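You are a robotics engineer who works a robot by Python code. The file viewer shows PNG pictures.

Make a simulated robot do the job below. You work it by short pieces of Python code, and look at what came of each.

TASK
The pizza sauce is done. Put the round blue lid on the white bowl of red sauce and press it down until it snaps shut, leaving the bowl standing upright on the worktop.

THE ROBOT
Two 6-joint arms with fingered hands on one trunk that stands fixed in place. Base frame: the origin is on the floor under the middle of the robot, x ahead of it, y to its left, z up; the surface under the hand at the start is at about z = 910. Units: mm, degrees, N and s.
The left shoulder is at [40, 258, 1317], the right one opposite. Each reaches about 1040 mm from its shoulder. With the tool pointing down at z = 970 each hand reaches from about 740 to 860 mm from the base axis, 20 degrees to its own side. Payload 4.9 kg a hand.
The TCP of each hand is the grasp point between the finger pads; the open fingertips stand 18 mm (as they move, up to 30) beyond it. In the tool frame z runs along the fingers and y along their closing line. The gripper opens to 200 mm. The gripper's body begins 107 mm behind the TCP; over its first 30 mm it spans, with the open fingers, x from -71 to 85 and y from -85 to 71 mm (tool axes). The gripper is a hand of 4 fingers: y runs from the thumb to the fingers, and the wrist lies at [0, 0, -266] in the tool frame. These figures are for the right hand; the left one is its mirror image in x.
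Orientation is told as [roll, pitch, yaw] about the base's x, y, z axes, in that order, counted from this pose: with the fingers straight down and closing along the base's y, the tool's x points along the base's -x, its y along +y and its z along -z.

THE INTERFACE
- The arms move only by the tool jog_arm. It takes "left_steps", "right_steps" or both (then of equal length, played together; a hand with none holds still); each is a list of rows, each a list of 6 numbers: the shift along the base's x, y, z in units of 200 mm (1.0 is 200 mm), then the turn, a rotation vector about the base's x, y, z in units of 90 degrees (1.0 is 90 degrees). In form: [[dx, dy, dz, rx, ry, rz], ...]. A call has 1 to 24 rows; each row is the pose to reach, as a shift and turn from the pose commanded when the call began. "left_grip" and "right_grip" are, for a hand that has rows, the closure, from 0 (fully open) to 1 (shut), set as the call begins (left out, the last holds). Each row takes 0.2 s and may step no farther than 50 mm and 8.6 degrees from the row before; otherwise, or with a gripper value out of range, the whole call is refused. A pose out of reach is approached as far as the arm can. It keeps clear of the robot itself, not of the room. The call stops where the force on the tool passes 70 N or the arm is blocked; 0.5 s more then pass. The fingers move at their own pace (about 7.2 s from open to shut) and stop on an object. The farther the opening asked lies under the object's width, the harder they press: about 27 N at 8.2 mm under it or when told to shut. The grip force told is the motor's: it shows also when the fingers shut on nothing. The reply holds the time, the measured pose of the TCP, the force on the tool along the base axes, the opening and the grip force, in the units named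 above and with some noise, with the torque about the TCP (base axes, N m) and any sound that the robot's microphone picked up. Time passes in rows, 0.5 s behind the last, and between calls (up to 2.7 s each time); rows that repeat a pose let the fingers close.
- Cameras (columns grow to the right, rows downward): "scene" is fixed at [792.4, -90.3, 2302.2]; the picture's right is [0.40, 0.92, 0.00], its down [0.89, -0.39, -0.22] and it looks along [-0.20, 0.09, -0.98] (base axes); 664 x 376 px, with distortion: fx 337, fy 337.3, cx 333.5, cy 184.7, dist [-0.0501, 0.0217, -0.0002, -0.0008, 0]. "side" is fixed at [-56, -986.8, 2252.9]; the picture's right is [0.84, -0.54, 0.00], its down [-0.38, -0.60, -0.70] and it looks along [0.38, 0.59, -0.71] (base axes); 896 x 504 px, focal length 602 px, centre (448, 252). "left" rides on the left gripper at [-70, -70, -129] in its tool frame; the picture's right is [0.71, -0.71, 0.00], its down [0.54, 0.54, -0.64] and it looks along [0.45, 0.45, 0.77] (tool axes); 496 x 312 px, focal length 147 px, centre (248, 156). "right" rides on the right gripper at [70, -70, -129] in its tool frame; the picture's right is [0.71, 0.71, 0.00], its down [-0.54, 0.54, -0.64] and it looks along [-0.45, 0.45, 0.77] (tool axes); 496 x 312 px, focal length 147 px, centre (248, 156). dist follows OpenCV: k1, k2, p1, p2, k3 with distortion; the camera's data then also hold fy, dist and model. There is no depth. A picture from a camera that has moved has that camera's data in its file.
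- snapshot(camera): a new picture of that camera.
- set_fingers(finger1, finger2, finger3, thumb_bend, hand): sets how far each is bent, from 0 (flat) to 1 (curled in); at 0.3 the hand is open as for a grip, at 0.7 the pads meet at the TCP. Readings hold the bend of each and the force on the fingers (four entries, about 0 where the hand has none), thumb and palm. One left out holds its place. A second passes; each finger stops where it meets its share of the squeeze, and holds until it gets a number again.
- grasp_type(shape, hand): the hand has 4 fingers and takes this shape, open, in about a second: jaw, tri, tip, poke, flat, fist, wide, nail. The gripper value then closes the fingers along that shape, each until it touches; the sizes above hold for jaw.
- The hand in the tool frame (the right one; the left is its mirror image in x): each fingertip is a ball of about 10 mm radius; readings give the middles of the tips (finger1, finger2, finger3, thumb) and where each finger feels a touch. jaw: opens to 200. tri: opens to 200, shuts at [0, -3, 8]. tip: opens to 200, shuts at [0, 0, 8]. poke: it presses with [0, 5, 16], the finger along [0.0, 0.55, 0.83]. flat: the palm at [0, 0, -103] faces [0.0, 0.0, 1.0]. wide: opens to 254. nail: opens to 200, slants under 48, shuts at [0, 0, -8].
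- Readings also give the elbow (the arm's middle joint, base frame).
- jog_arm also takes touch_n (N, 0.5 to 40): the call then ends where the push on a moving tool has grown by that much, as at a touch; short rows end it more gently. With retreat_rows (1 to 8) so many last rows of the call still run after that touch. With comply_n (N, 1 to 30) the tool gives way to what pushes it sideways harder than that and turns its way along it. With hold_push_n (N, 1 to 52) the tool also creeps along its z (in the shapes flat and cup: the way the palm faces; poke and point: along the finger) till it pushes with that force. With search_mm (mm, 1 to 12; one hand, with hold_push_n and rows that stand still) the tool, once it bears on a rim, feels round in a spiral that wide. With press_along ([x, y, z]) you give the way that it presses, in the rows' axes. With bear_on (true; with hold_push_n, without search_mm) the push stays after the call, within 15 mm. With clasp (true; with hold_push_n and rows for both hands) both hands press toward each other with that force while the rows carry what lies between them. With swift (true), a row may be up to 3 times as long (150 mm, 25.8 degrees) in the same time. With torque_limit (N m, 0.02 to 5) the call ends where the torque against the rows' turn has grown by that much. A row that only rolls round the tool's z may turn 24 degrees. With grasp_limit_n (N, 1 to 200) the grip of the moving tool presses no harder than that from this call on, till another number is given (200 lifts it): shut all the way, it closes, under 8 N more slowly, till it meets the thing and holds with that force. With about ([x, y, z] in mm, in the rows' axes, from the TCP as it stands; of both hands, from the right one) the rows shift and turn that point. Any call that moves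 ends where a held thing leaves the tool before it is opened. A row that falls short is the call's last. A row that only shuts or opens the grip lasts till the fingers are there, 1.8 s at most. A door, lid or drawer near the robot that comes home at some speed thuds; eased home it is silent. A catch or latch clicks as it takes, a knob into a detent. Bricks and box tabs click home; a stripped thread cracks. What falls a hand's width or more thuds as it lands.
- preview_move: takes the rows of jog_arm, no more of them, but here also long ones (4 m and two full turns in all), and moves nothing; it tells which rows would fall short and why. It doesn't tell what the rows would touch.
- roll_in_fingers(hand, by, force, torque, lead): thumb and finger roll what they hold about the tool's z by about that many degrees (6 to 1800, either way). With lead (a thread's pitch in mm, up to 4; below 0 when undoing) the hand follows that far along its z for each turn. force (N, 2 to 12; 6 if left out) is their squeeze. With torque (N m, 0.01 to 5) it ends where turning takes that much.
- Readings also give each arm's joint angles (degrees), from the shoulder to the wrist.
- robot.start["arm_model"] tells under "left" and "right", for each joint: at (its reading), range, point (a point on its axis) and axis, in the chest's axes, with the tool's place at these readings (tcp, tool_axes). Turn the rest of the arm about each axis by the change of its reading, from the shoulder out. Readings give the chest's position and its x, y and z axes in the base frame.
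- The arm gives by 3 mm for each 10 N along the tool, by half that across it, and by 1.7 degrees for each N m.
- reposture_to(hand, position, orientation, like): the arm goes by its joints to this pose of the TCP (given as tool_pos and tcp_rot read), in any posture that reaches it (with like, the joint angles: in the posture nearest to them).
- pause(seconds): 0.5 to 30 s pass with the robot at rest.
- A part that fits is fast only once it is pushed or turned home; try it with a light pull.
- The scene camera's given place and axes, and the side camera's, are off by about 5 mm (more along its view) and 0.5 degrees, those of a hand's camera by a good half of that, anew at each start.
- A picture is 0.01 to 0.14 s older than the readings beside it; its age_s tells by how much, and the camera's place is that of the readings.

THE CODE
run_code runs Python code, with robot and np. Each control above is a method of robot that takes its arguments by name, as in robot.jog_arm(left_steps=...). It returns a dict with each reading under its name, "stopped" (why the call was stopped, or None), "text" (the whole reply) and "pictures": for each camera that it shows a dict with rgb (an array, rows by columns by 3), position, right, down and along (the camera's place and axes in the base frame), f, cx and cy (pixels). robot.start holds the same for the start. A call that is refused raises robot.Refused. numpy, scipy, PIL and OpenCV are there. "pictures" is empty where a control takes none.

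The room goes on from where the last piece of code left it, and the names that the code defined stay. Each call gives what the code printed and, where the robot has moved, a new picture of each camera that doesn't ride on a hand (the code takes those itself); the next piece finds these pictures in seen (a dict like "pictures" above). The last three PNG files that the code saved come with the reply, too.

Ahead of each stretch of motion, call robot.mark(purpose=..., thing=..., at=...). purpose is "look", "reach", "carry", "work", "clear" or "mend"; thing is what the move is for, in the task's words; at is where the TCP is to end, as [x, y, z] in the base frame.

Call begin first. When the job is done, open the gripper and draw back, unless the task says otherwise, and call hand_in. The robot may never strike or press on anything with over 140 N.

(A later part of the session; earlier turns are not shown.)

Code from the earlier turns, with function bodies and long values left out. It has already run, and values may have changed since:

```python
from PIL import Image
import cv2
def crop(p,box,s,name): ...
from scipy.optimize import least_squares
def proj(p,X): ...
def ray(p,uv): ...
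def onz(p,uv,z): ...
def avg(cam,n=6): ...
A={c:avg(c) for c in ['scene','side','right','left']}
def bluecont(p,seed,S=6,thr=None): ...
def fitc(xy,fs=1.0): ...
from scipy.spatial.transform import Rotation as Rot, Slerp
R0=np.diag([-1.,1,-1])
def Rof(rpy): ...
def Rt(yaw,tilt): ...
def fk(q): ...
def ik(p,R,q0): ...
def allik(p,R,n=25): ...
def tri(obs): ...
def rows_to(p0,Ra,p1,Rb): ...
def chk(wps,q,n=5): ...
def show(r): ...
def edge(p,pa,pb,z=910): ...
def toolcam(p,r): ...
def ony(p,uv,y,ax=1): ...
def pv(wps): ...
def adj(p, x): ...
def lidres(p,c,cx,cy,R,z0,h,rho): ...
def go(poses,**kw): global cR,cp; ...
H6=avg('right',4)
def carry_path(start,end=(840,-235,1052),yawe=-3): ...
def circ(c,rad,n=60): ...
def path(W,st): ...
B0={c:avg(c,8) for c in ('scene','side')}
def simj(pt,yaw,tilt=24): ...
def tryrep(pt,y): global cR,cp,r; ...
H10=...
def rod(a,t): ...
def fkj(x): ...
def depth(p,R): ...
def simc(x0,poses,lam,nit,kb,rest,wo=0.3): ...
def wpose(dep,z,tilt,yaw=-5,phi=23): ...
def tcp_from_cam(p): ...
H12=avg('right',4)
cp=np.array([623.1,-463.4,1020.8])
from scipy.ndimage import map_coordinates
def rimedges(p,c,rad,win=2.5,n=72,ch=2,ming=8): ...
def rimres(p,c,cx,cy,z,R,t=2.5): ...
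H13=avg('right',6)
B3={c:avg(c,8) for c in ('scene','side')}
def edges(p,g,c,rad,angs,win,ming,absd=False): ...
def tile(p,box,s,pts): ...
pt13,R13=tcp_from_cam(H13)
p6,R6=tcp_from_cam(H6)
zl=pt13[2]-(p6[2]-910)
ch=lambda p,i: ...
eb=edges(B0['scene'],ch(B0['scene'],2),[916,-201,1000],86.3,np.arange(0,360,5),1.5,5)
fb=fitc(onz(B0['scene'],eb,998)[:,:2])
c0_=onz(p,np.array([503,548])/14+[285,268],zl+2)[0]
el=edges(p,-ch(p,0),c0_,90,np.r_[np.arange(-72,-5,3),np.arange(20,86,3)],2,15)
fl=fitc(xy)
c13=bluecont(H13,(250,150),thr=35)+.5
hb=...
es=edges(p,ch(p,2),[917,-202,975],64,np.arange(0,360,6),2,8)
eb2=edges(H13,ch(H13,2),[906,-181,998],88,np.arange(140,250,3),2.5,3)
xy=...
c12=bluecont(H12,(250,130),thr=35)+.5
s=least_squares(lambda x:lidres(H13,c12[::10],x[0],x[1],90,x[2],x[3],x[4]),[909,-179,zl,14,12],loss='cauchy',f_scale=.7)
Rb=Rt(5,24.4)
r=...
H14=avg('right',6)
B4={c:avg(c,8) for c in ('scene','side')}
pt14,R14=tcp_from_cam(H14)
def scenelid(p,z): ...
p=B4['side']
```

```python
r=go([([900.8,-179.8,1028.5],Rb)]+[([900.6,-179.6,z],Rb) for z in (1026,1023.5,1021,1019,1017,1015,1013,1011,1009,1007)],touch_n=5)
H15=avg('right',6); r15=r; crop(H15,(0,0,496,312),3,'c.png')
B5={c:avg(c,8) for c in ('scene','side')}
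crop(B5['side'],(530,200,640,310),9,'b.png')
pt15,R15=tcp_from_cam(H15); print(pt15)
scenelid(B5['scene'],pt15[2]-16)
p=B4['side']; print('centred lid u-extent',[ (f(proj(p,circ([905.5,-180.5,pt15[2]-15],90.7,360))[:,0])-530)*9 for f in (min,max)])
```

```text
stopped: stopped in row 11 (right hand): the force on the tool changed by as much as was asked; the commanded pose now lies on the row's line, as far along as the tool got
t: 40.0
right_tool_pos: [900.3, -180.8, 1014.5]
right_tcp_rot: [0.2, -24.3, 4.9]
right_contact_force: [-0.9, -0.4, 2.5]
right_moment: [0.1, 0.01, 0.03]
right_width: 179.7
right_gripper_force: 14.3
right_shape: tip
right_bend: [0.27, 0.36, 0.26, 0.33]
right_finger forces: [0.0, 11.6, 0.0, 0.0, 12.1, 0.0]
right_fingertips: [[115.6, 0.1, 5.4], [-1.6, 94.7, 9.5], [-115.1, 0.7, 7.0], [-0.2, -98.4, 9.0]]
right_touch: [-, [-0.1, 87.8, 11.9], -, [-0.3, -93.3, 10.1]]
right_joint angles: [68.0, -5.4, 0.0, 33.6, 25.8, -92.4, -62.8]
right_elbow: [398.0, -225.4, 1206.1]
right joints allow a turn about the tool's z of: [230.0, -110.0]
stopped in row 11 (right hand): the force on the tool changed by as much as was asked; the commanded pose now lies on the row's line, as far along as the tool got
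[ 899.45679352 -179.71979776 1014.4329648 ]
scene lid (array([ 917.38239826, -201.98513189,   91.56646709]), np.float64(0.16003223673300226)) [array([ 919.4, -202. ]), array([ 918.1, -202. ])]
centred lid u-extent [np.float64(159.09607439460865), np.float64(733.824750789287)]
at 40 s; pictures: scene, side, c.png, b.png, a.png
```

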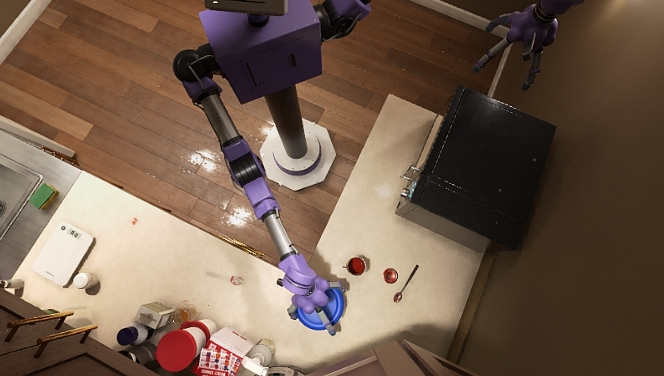

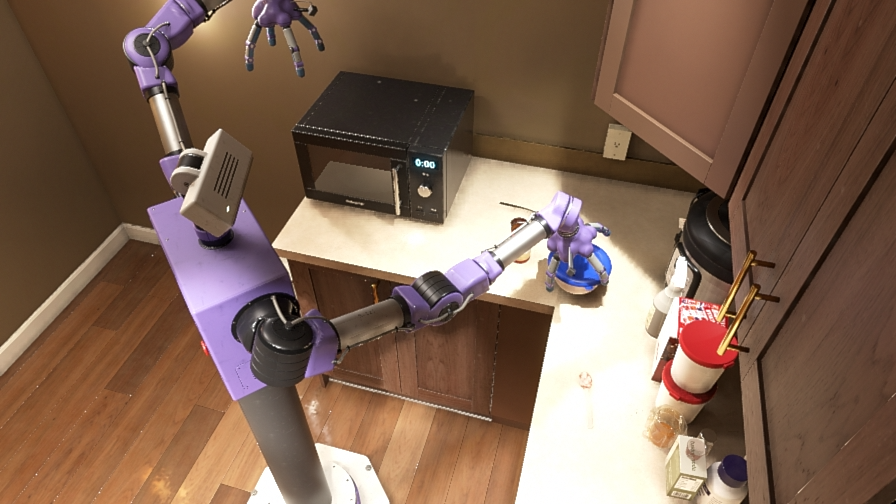

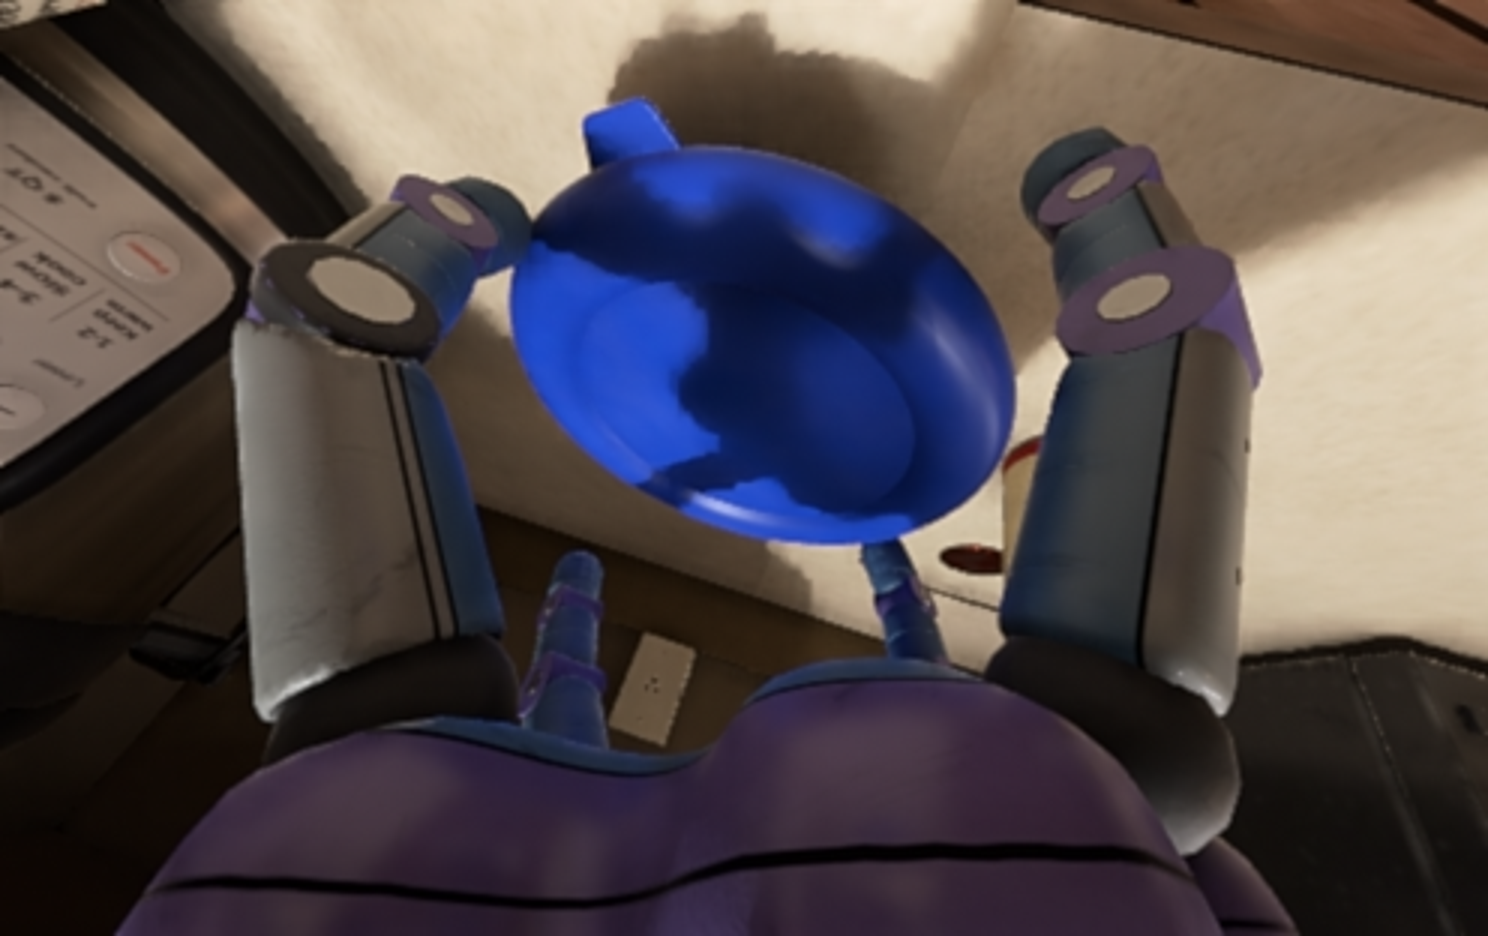

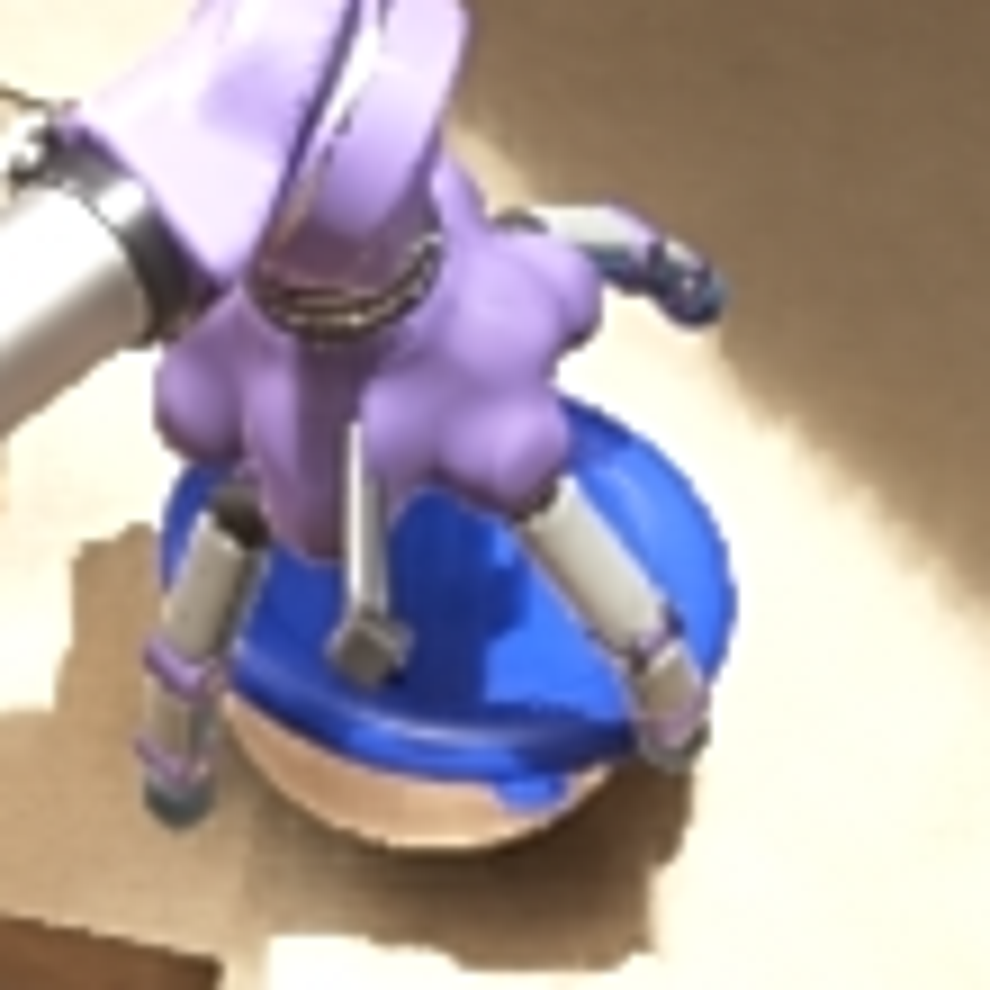

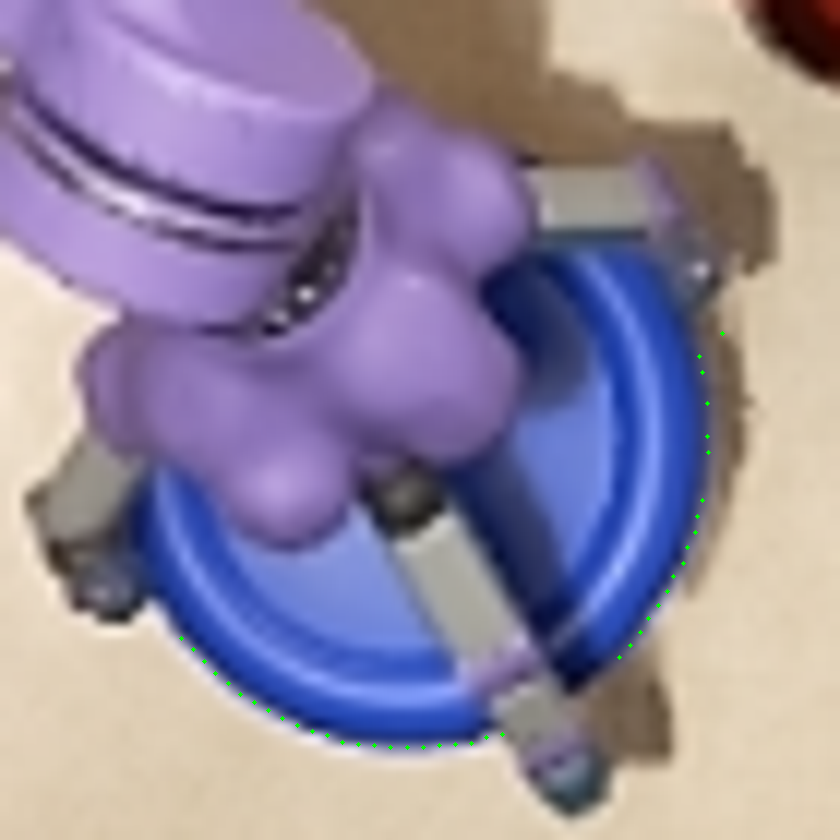

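```python
cR=Rb; base=cp.copy()
robot.mark(purpose='work',thing='round blue lid',at=[900,-180,1010])
r=go([(base-[0,0,d],Rb) for d in (0.5,1.5,3,4.5,6,7.5,9,10.5,12,13)],touch_n=34,grasp_limit_n=26)
H16=avg('right',4); r16=r; crop(H16,(0,0,496,312),3,'c.png')
B6={c:avg(c,6) for c in ('scene','side')}
crop(B6['side'],(530,200,640,310),9,'b.png'); print(tcp_from_cam(H16)[0])
```

```text
stopped: None
t: 42.2
right_tool_pos: [901.3, -179.1, 1012.6]
right_tcp_rot: [0.1, -25.0, 5.0]
right_contact_force: [-7.8, -1.4, 18.7]
right_moment: [0.01, -0.03, 0.04]
right_width: 176.1
right_gripper_force: 26.1
right_shape: tip
right_bend: [0.26, 0.37, 0.26, 0.33]
right_finger forces: [0.0, 26.0, 0.1, 0.0, 25.1, 0.1]
right_fingertips: [[116.4, 0.4, 6.6], [-2.0, 93.2, 8.7], [-115.3, 0.8, 5.8], [0.2, -99.5, 8.1]]
right_touch: [-, [-0.9, 86.7, 12.0], -, [0.2, -94.0, 10.2]]
right_joint angles: [67.6, -5.5, 0.0, 33.8, 25.3, -91.5, -63.2]
right_elbow: [396.5, -222.8, 1204.1]
right joints allow a turn about the tool's z of: [230.0, -100.0]
[ 899.65649856 -179.0668616  1012.48247592]
at 42 s; pictures: scene, side, c.png, b.png
```

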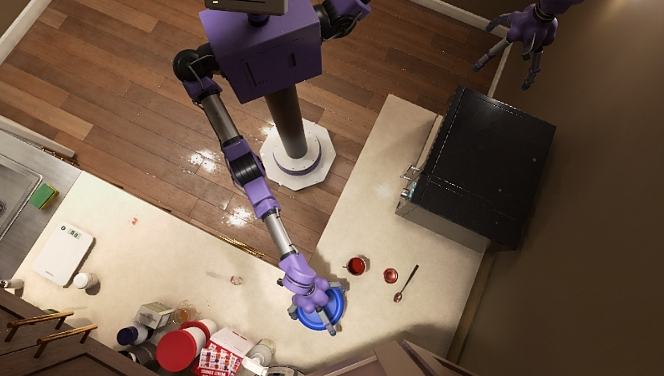

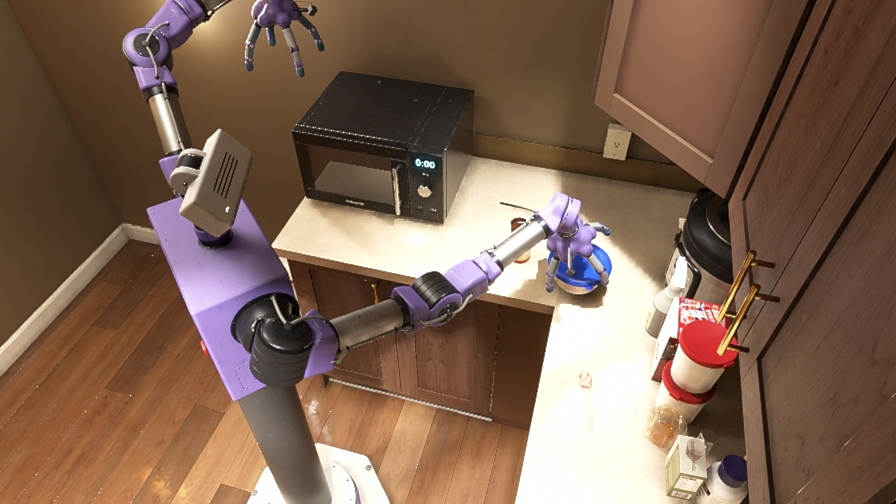

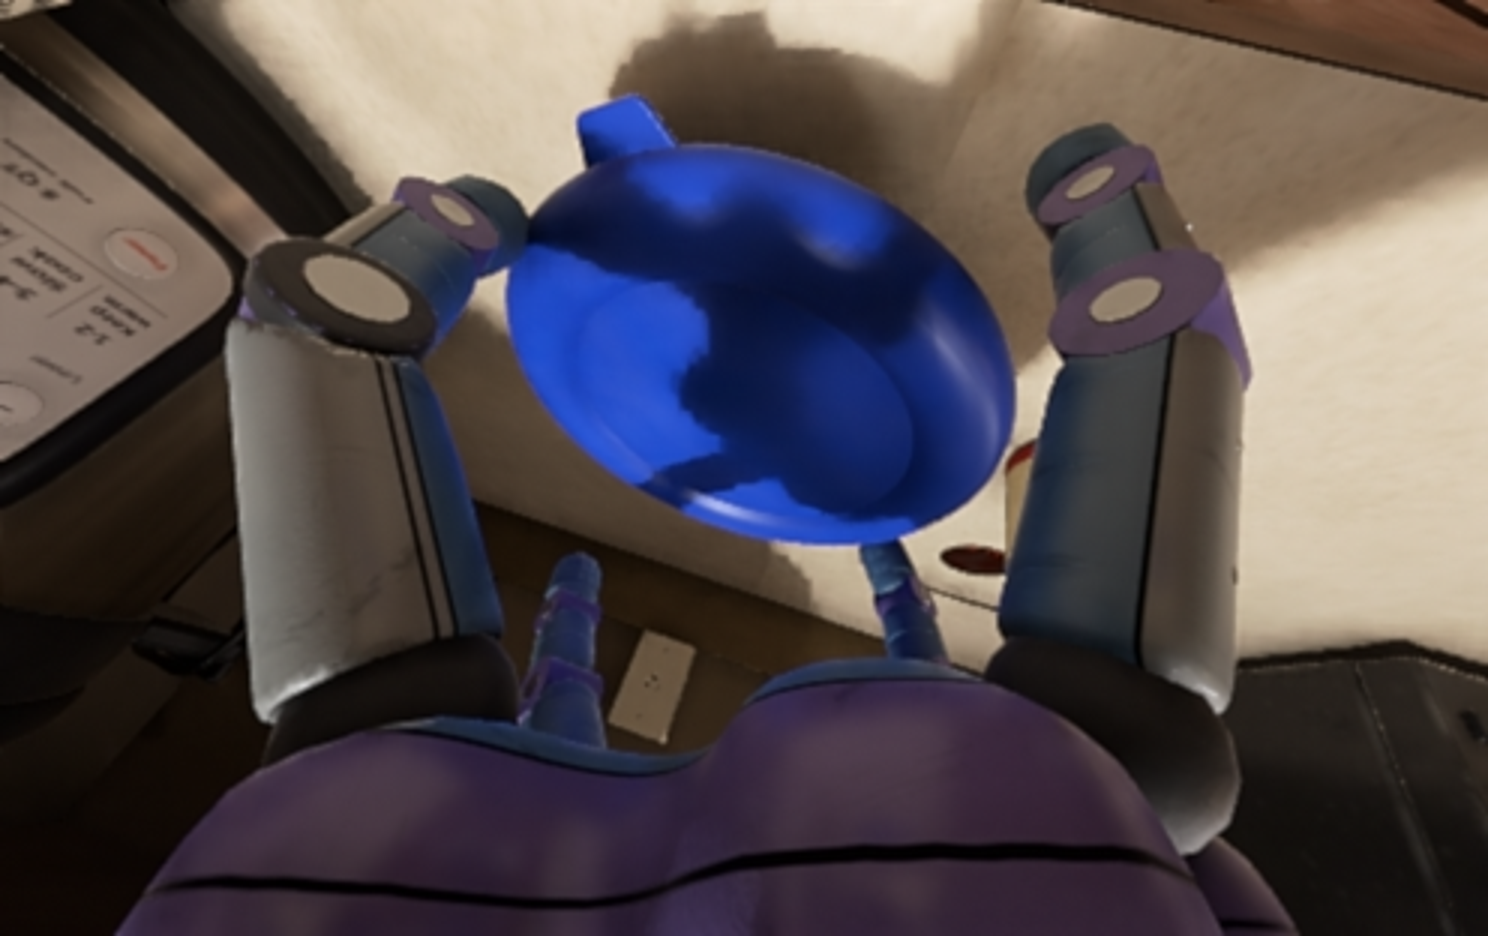

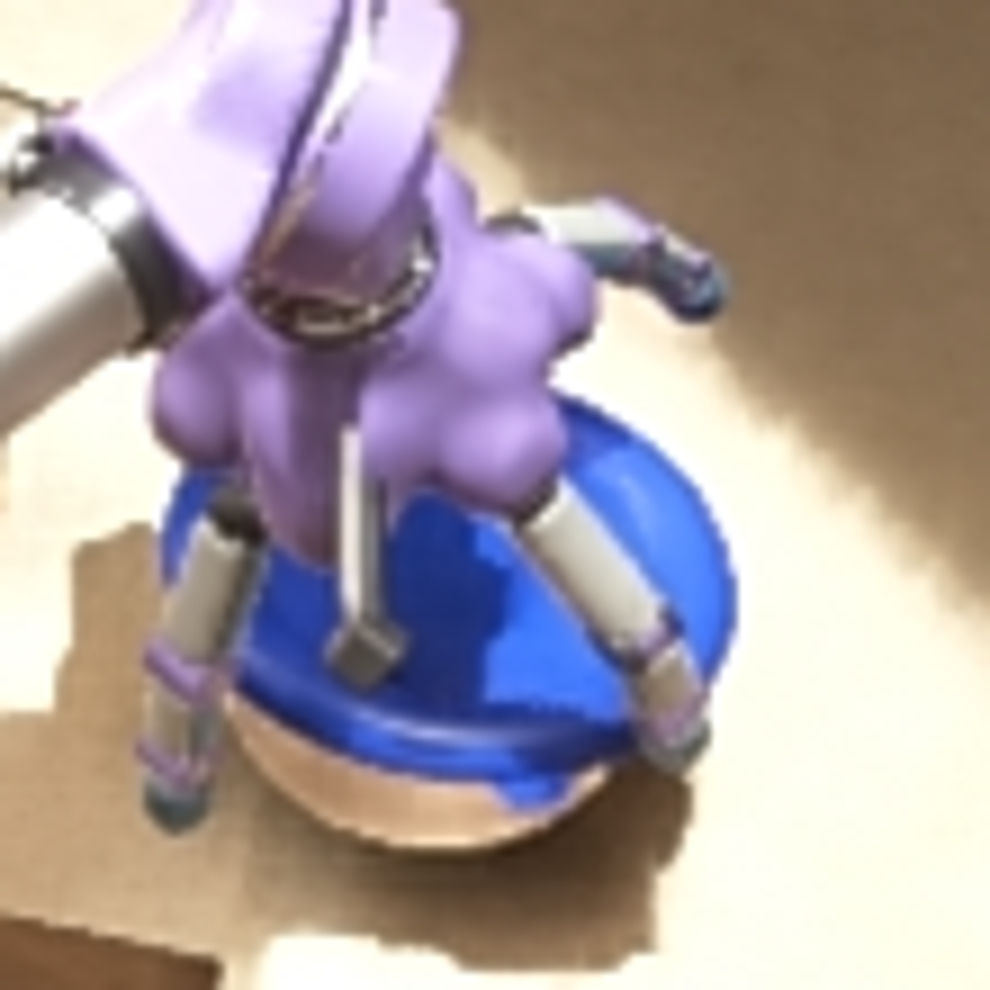

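```python
base=cp.copy()
r=go([(base-[bx,bx*.15,d],Rb) for bx,d in ((1.0,1),(1.8,3),(2.2,5),(2.5,7),(2.8,9),(3.1,11),(3.2,12))],touch_n=25)
H17=avg('right',4); r17=r; crop(H17,(0,0,496,312),3,'c.png')
B7={c:avg(c,6) for c in ('scene','side')}
crop(B7['side'],(530,200,640,310),9,'b.png'); print(tcp_from_cam(H17)[0])
```

```text
stopped: None
t: 43.8
right_tool_pos: [898.8, -180.3, 1010.7]
right_tcp_rot: [-0.5, -25.6, 5.5]
right_contact_force: [-5.6, 1.5, 33.0]
right_moment: [-0.28, -0.14, 0.21]
right_width: 175.1
right_gripper_force: 26.3
right_shape: tip
right_bend: [0.26, 0.37, 0.26, 0.33]
right_finger forces: [0.0, 26.4, 0.0, 0.1, 25.1, 0.0]
right_fingertips: [[116.4, 0.4, 6.6], [-4.9, 93.7, 7.9], [-115.3, 0.8, 5.8], [0.2, -99.5, 8.1]]
right_touch: [-, [-5.4, 86.6, 9.1], -, [0.0, -94.0, 9.1]]
right_joint angles: [65.8, -5.6, 0.0, 36.4, 24.8, -91.8, -63.4]
right_elbow: [392.1, -219.1, 1193.2]
right joints allow a turn about the tool's z of: [230.0, -100.0]
heard: snap
[ 898.17957816 -179.59654904 1010.22652336]
at 44 s; pictures: scene, side, c.png, b.png
```

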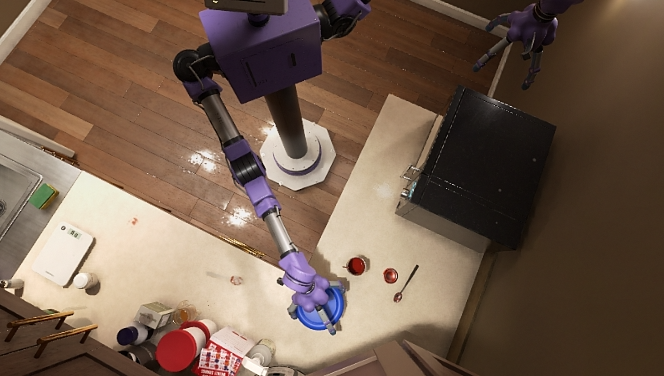

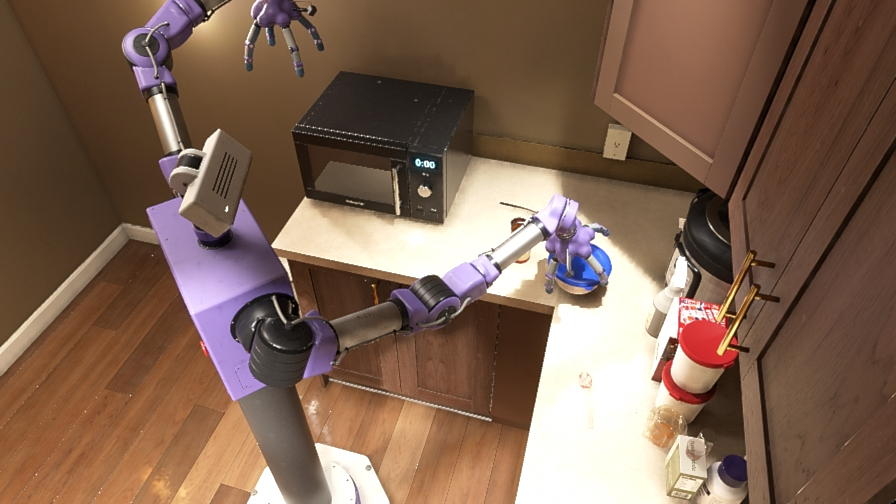

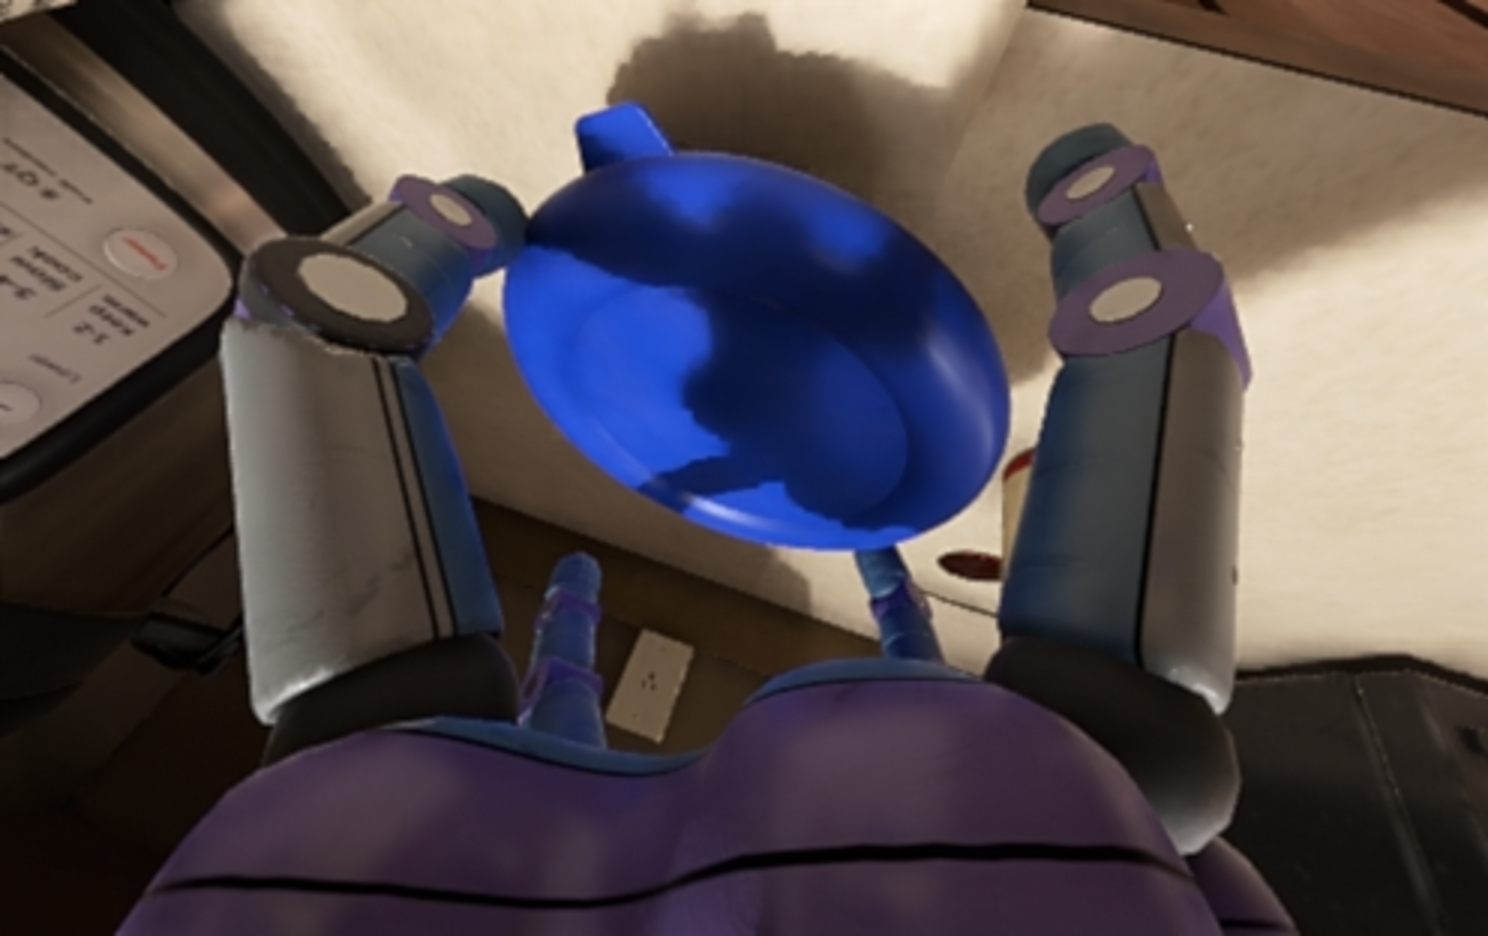

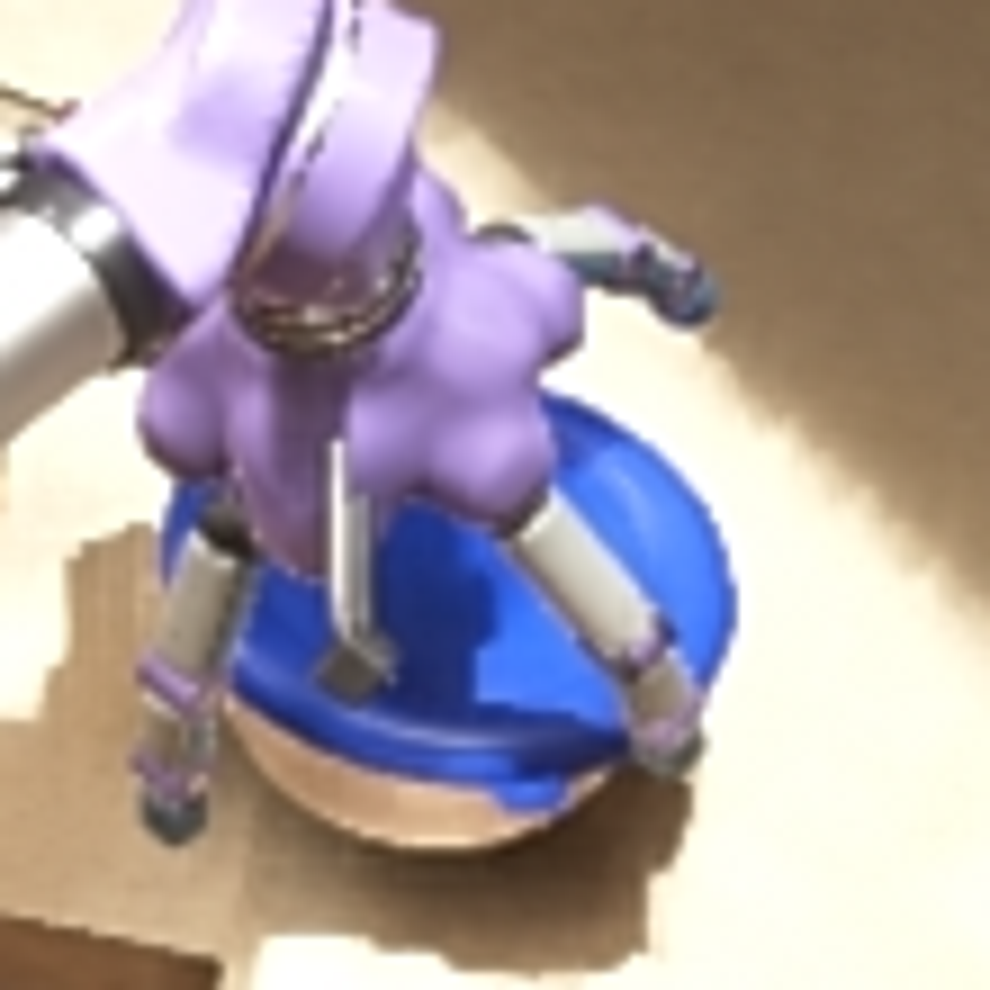

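```python
robot.mark(purpose='work',thing='round blue lid',at=[900,-180,1015])
a=cp.copy(); b=np.array([900.0,-180.8,1017.5])
r=go([(a+(b-a)*s,Rb) for s in (.12,.35,.6,.8,.92,1,1,1)])
H18=avg('right',4); r18=r; crop(H18,(0,0,496,312),3,'c.png')
B8={c:avg(c,6) for c in ('scene','side')}
crop(B8['side'],(530,200,640,310),9,'b.png'); print(tcp_from_cam(H18)[0])
def sidelid(p):
    g=ch(p,2)-ch(p,0); o=[]
    for an in (np.arange(-45,-20,3),np.arange(-20,12,3),np.arange(190,240,3),np.arange(105,125,3)):
        e=edges(p,-ch(p,0),[905.5,-180.5,1000],91,an,3,10); o.append(np.median(np.linalg.norm(onz(p,e,1000)[:,:2]-[905.5,-180.5],axis=1)).round(1) if len(e) else None)
    return o
for Bx in (B5,B6,B7,B8): print(sidelid(Bx['side']))
```

```text
stopped: None
t: 45.9
right_tool_pos: [902.3, -182.2, 1020.9]
right_tcp_rot: [0.3, -24.6, 4.7]
right_contact_force: [0.7, -2.7, 5.9]
right_mean force: [-0.12, -2.93, 6.51]
right_moment: [0.11, -0.07, -0.01]
right_width: 116.9
right_gripper_force: 3.3
right_shape: tip
right_bend: [0.25, 0.51, 0.25, 0.43]
right_finger forces: [0.0, 4.2, 0.0, 0.0, 2.4, 0.0]
right_fingertips: [[117.0, 1.2, 4.6], [-2.9, 58.0, 6.0], [-116.2, -0.3, 6.2], [-0.4, -72.0, 8.1]]
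right_touch: [-, [3.5, 57.1, 18.1], -, [0.3, -64.5, 10.8]]
right_joint angles: [68.6, -5.3, 0.0, 33.2, 25.9, -92.4, -62.7]
right_elbow: [398.2, -222.8, 1211.4]
right joints allow a turn about the tool's z of: [230.0, -110.0]
[ 902.0474144  -181.00415272 1020.3416084 ]
[np.float64(91.4), np.float64(92.8), np.float64(93.5), np.float64(88.0)]
[np.float64(91.6), np.float64(93.0), np.float64(93.0), np.float64(88.7)]
[np.float64(91.0), np.float64(91.9), np.float64(94.5), np.float64(86.3)]
[None, np.float64(89.4), np.float64(83.9), np.float64(91.5)]
at 46 s; pictures: scene, side, c.png, b.png
```

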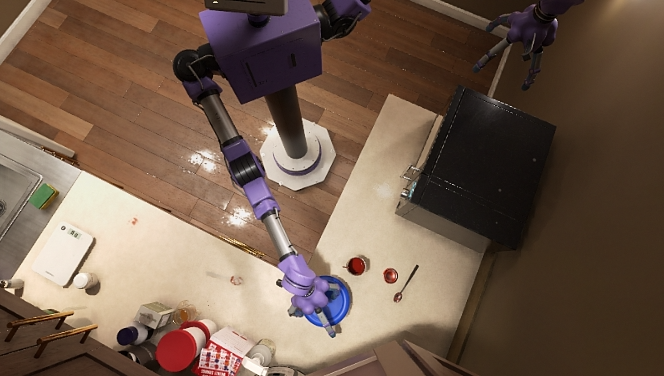

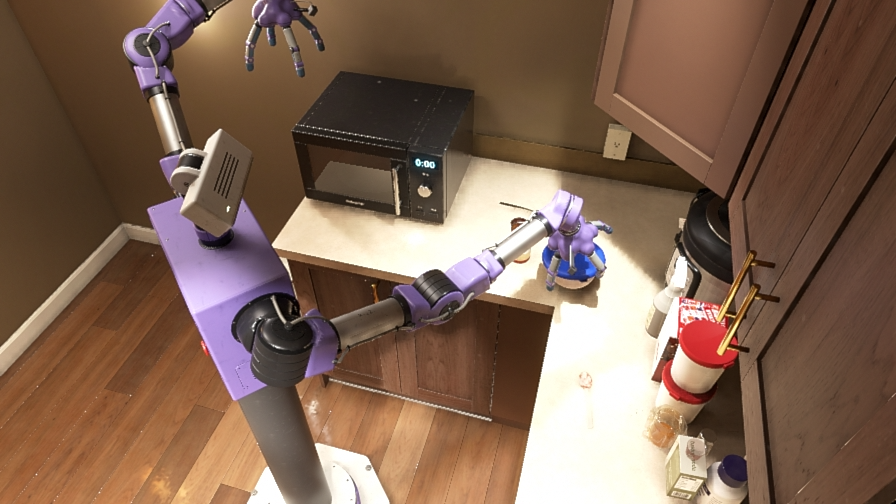

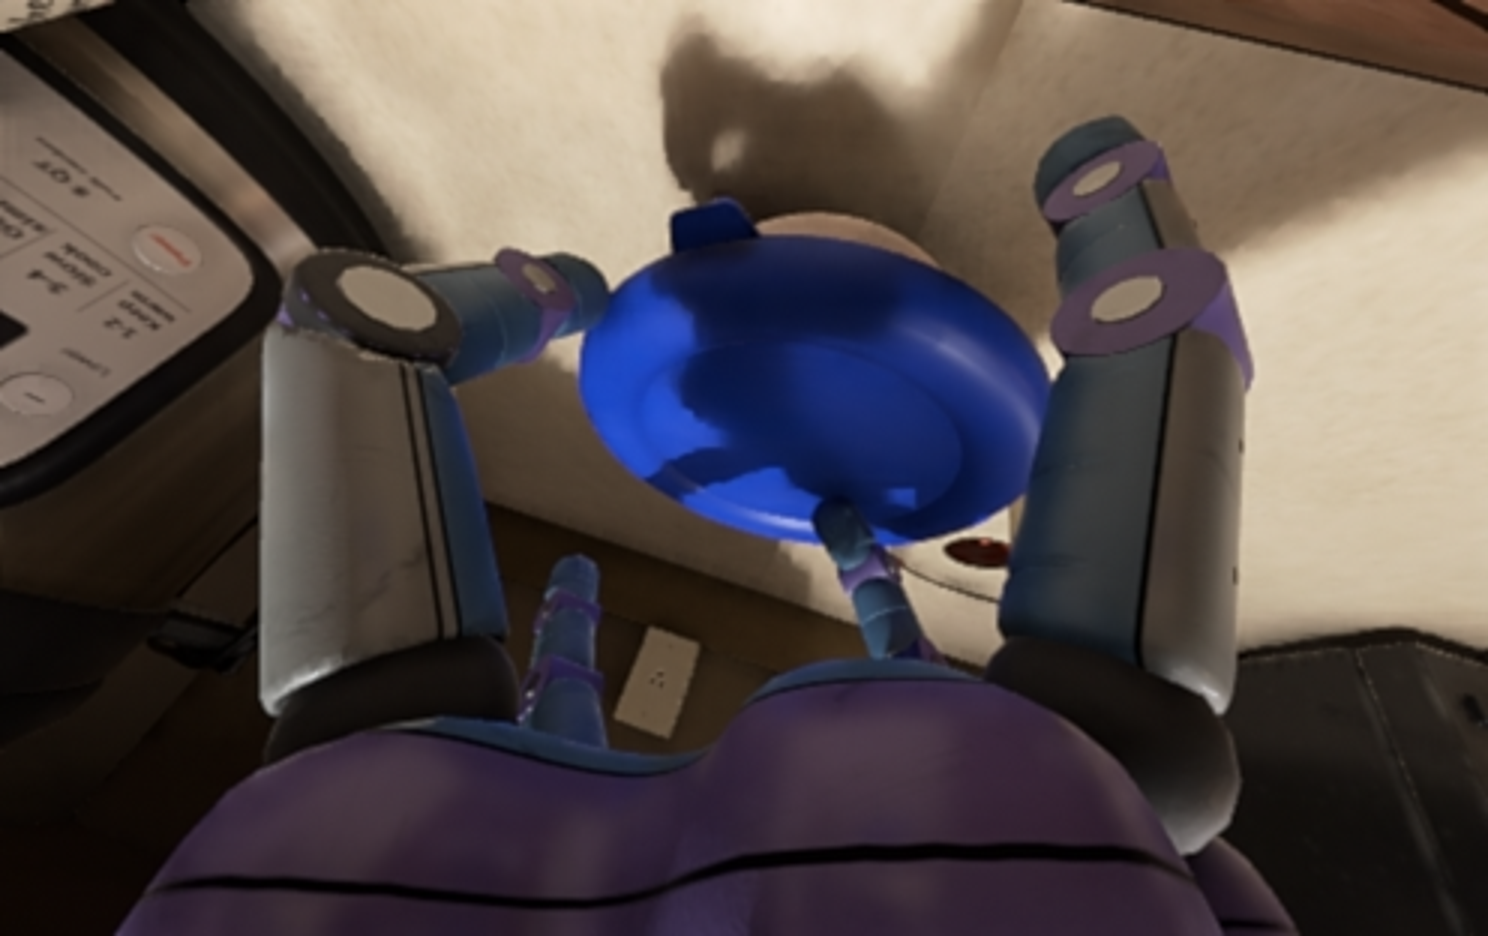

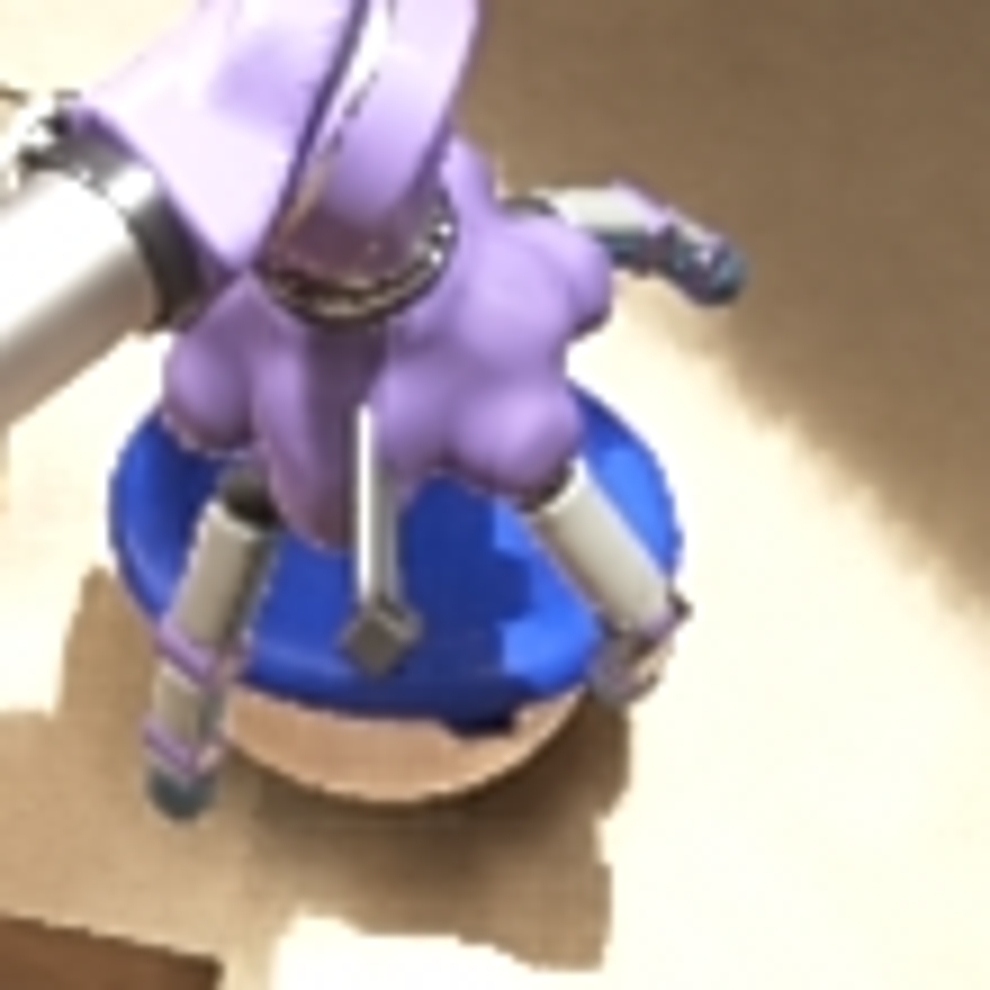

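```python
H19=avg('right',6); B9={c:avg(c,8) for c in ('scene','side')}
print(np.abs(H19['rgb'].astype(int)-H18['rgb']).mean(), robot.preview_move(right_steps=[[0]*6])['text'])
def inframe(p,c,rv):
    R=Rot.from_rotvec(np.radians([rv[0],rv[1],0])).as_matrix(); q=dict(p); q['position']=R.T@(p['position']-c)
    for k in ('right','down','along'): q[k]=R.T@p[k]
    return q
hp=np.array([(580,365),(590,325),(612,292),(650,262),(790,235),(850,243),(920,262),(980,297),(1025,342),(1045,372),(1005,508),(960,531),(910,542),(800,540),(740,529),(680,505),(630,470),(595,425)])/3
s=least_squares(lambda x:lidres(inframe(H19,x[:3],x[3:]),hp,0,0,90,0,13.5,12),[905,-155,1000,0,0]); print('hand',s.x.round(1),np.abs(s.fun).mean())
hp0=np.array([(510,295),(518,250),(545,208),(575,180),(720,146),(790,155),(860,182),(930,228),(985,290),(1015,380),(1000,455),(950,513),(840,543),(760,538),(680,512),(600,460),(545,400),(520,350)])/3
s=least_squares(lambda x:lidres(inframe(H15,x[:3],x[3:]),hp0,0,0,90,0,13.5,12),[905,-180,1000,0,0]); print('hand before',s.x.round(1),np.abs(s.fun).mean())
crop(B9['scene'],(285,245,380,340),10,'a.png'); crop(H19,(160,50,370,200),6,'c.png')
```

```text
1.24359620554177 every row is in reach
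right fingertips at the last pose, as now bent (base frame): [[796.0, -189.0, 963.0], [901.0, -121.0, 1012.0], [1009.0, -170.0, 1059.0], [910.0, -252.0, 1008.0]]
hand [ 902.6 -157.5  998.8   -5.1   -1.4] 0.7538630851784826
hand before [ 9.036e+02 -1.825e+02  9.977e+02  1.000e+00 -8.000e-01] 0.41987328947753927
at 46 s; pictures: scene, side, a.png, c.png
```

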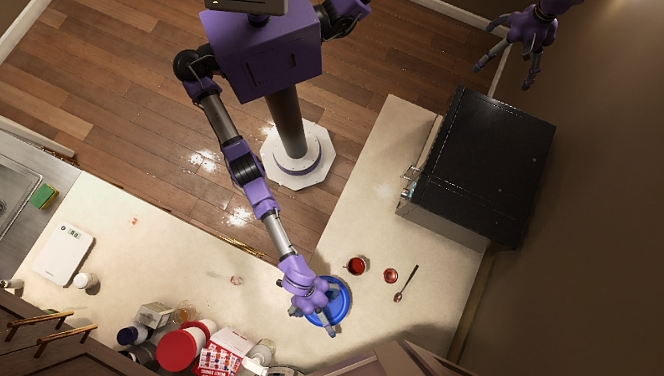

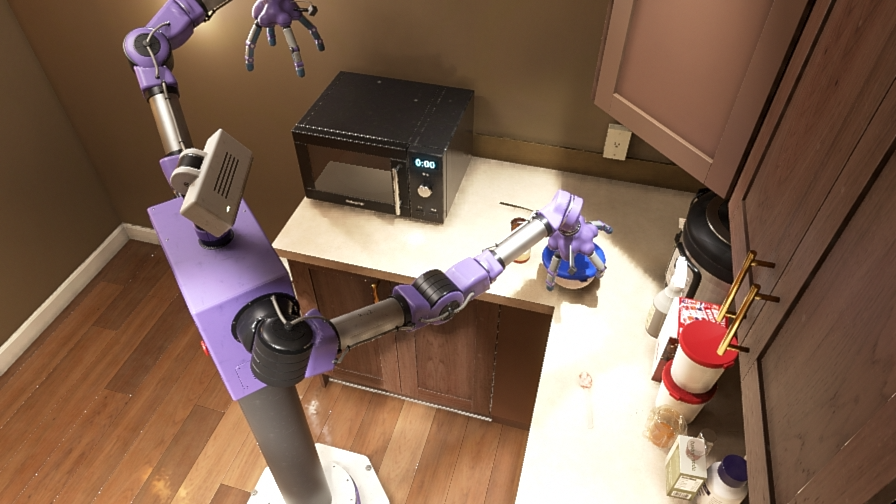

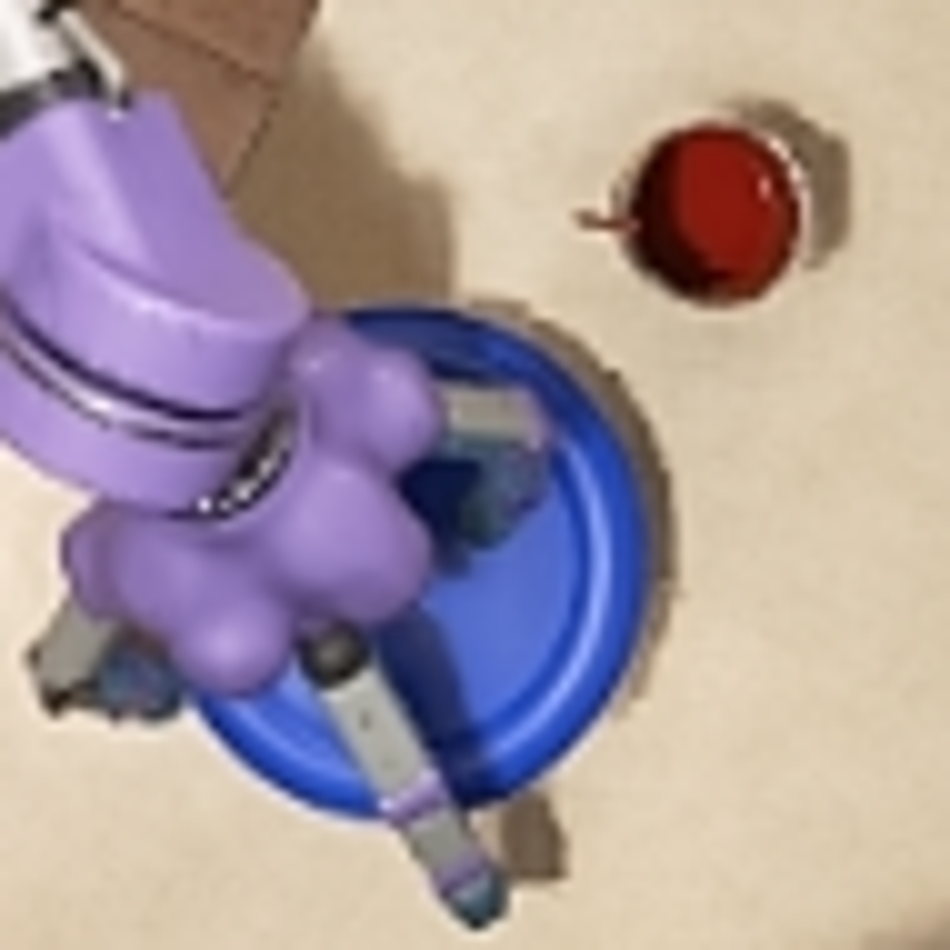

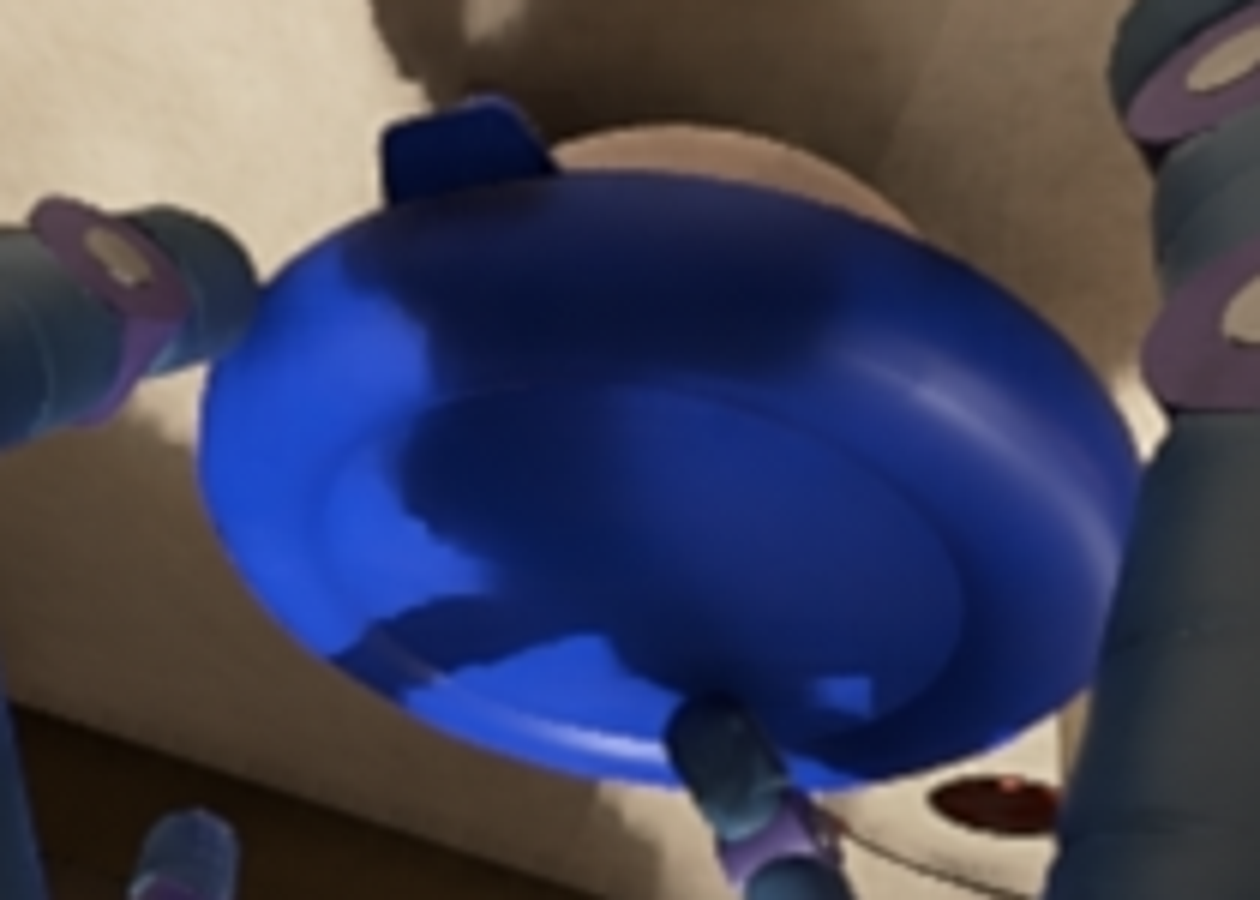

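```python
robot.mark(purpose='mend',thing='white bowl of red sauce',at=[900,-190,1020])
r=robot.set_fingers(thumb_bend=0.3,hand='right'); show(r)
H20=avg('right',4); crop(H20,(0,0,496,312),3,'c.png'); B10={c:avg(c,6) for c in ('scene','side')}
crop(B10['side'],(530,200,640,310),9,'b.png')
```

```text
stopped: None
t: 47.2
right_tool_pos: [900.9, -180.1, 1018.9]
right_tcp_rot: [0.5, -24.6, 4.6]
right_contact_force: [0.3, -1.0, 4.4]
right_mean force: [0.17, -1.59, 4.45]
right_moment: [0.19, -0.03, -0.02]
right_width: 138.6
right_gripper_force: 2.1
right_shape: fingers
right_bend: [0.25, 0.53, 0.25, 0.34]
right_finger forces: [0.0, 4.1, 0.1, 0.1, 0.0, 0.1]
right_fingertips: [[117.0, 1.2, 4.6], [-4.4, 55.5, 5.1], [-116.9, 0.0, 4.7], [-0.7, -99.2, 9.9]]
right_touch: [-, [0.8, 53.0, 16.2], -, -]
right_joint angles: [68.6, -5.3, 0.0, 33.1, 26.1, -92.3, -62.7]
right_elbow: [398.2, -222.8, 1211.4]
at 47 s; pictures: scene, side, c.png, b.png
```

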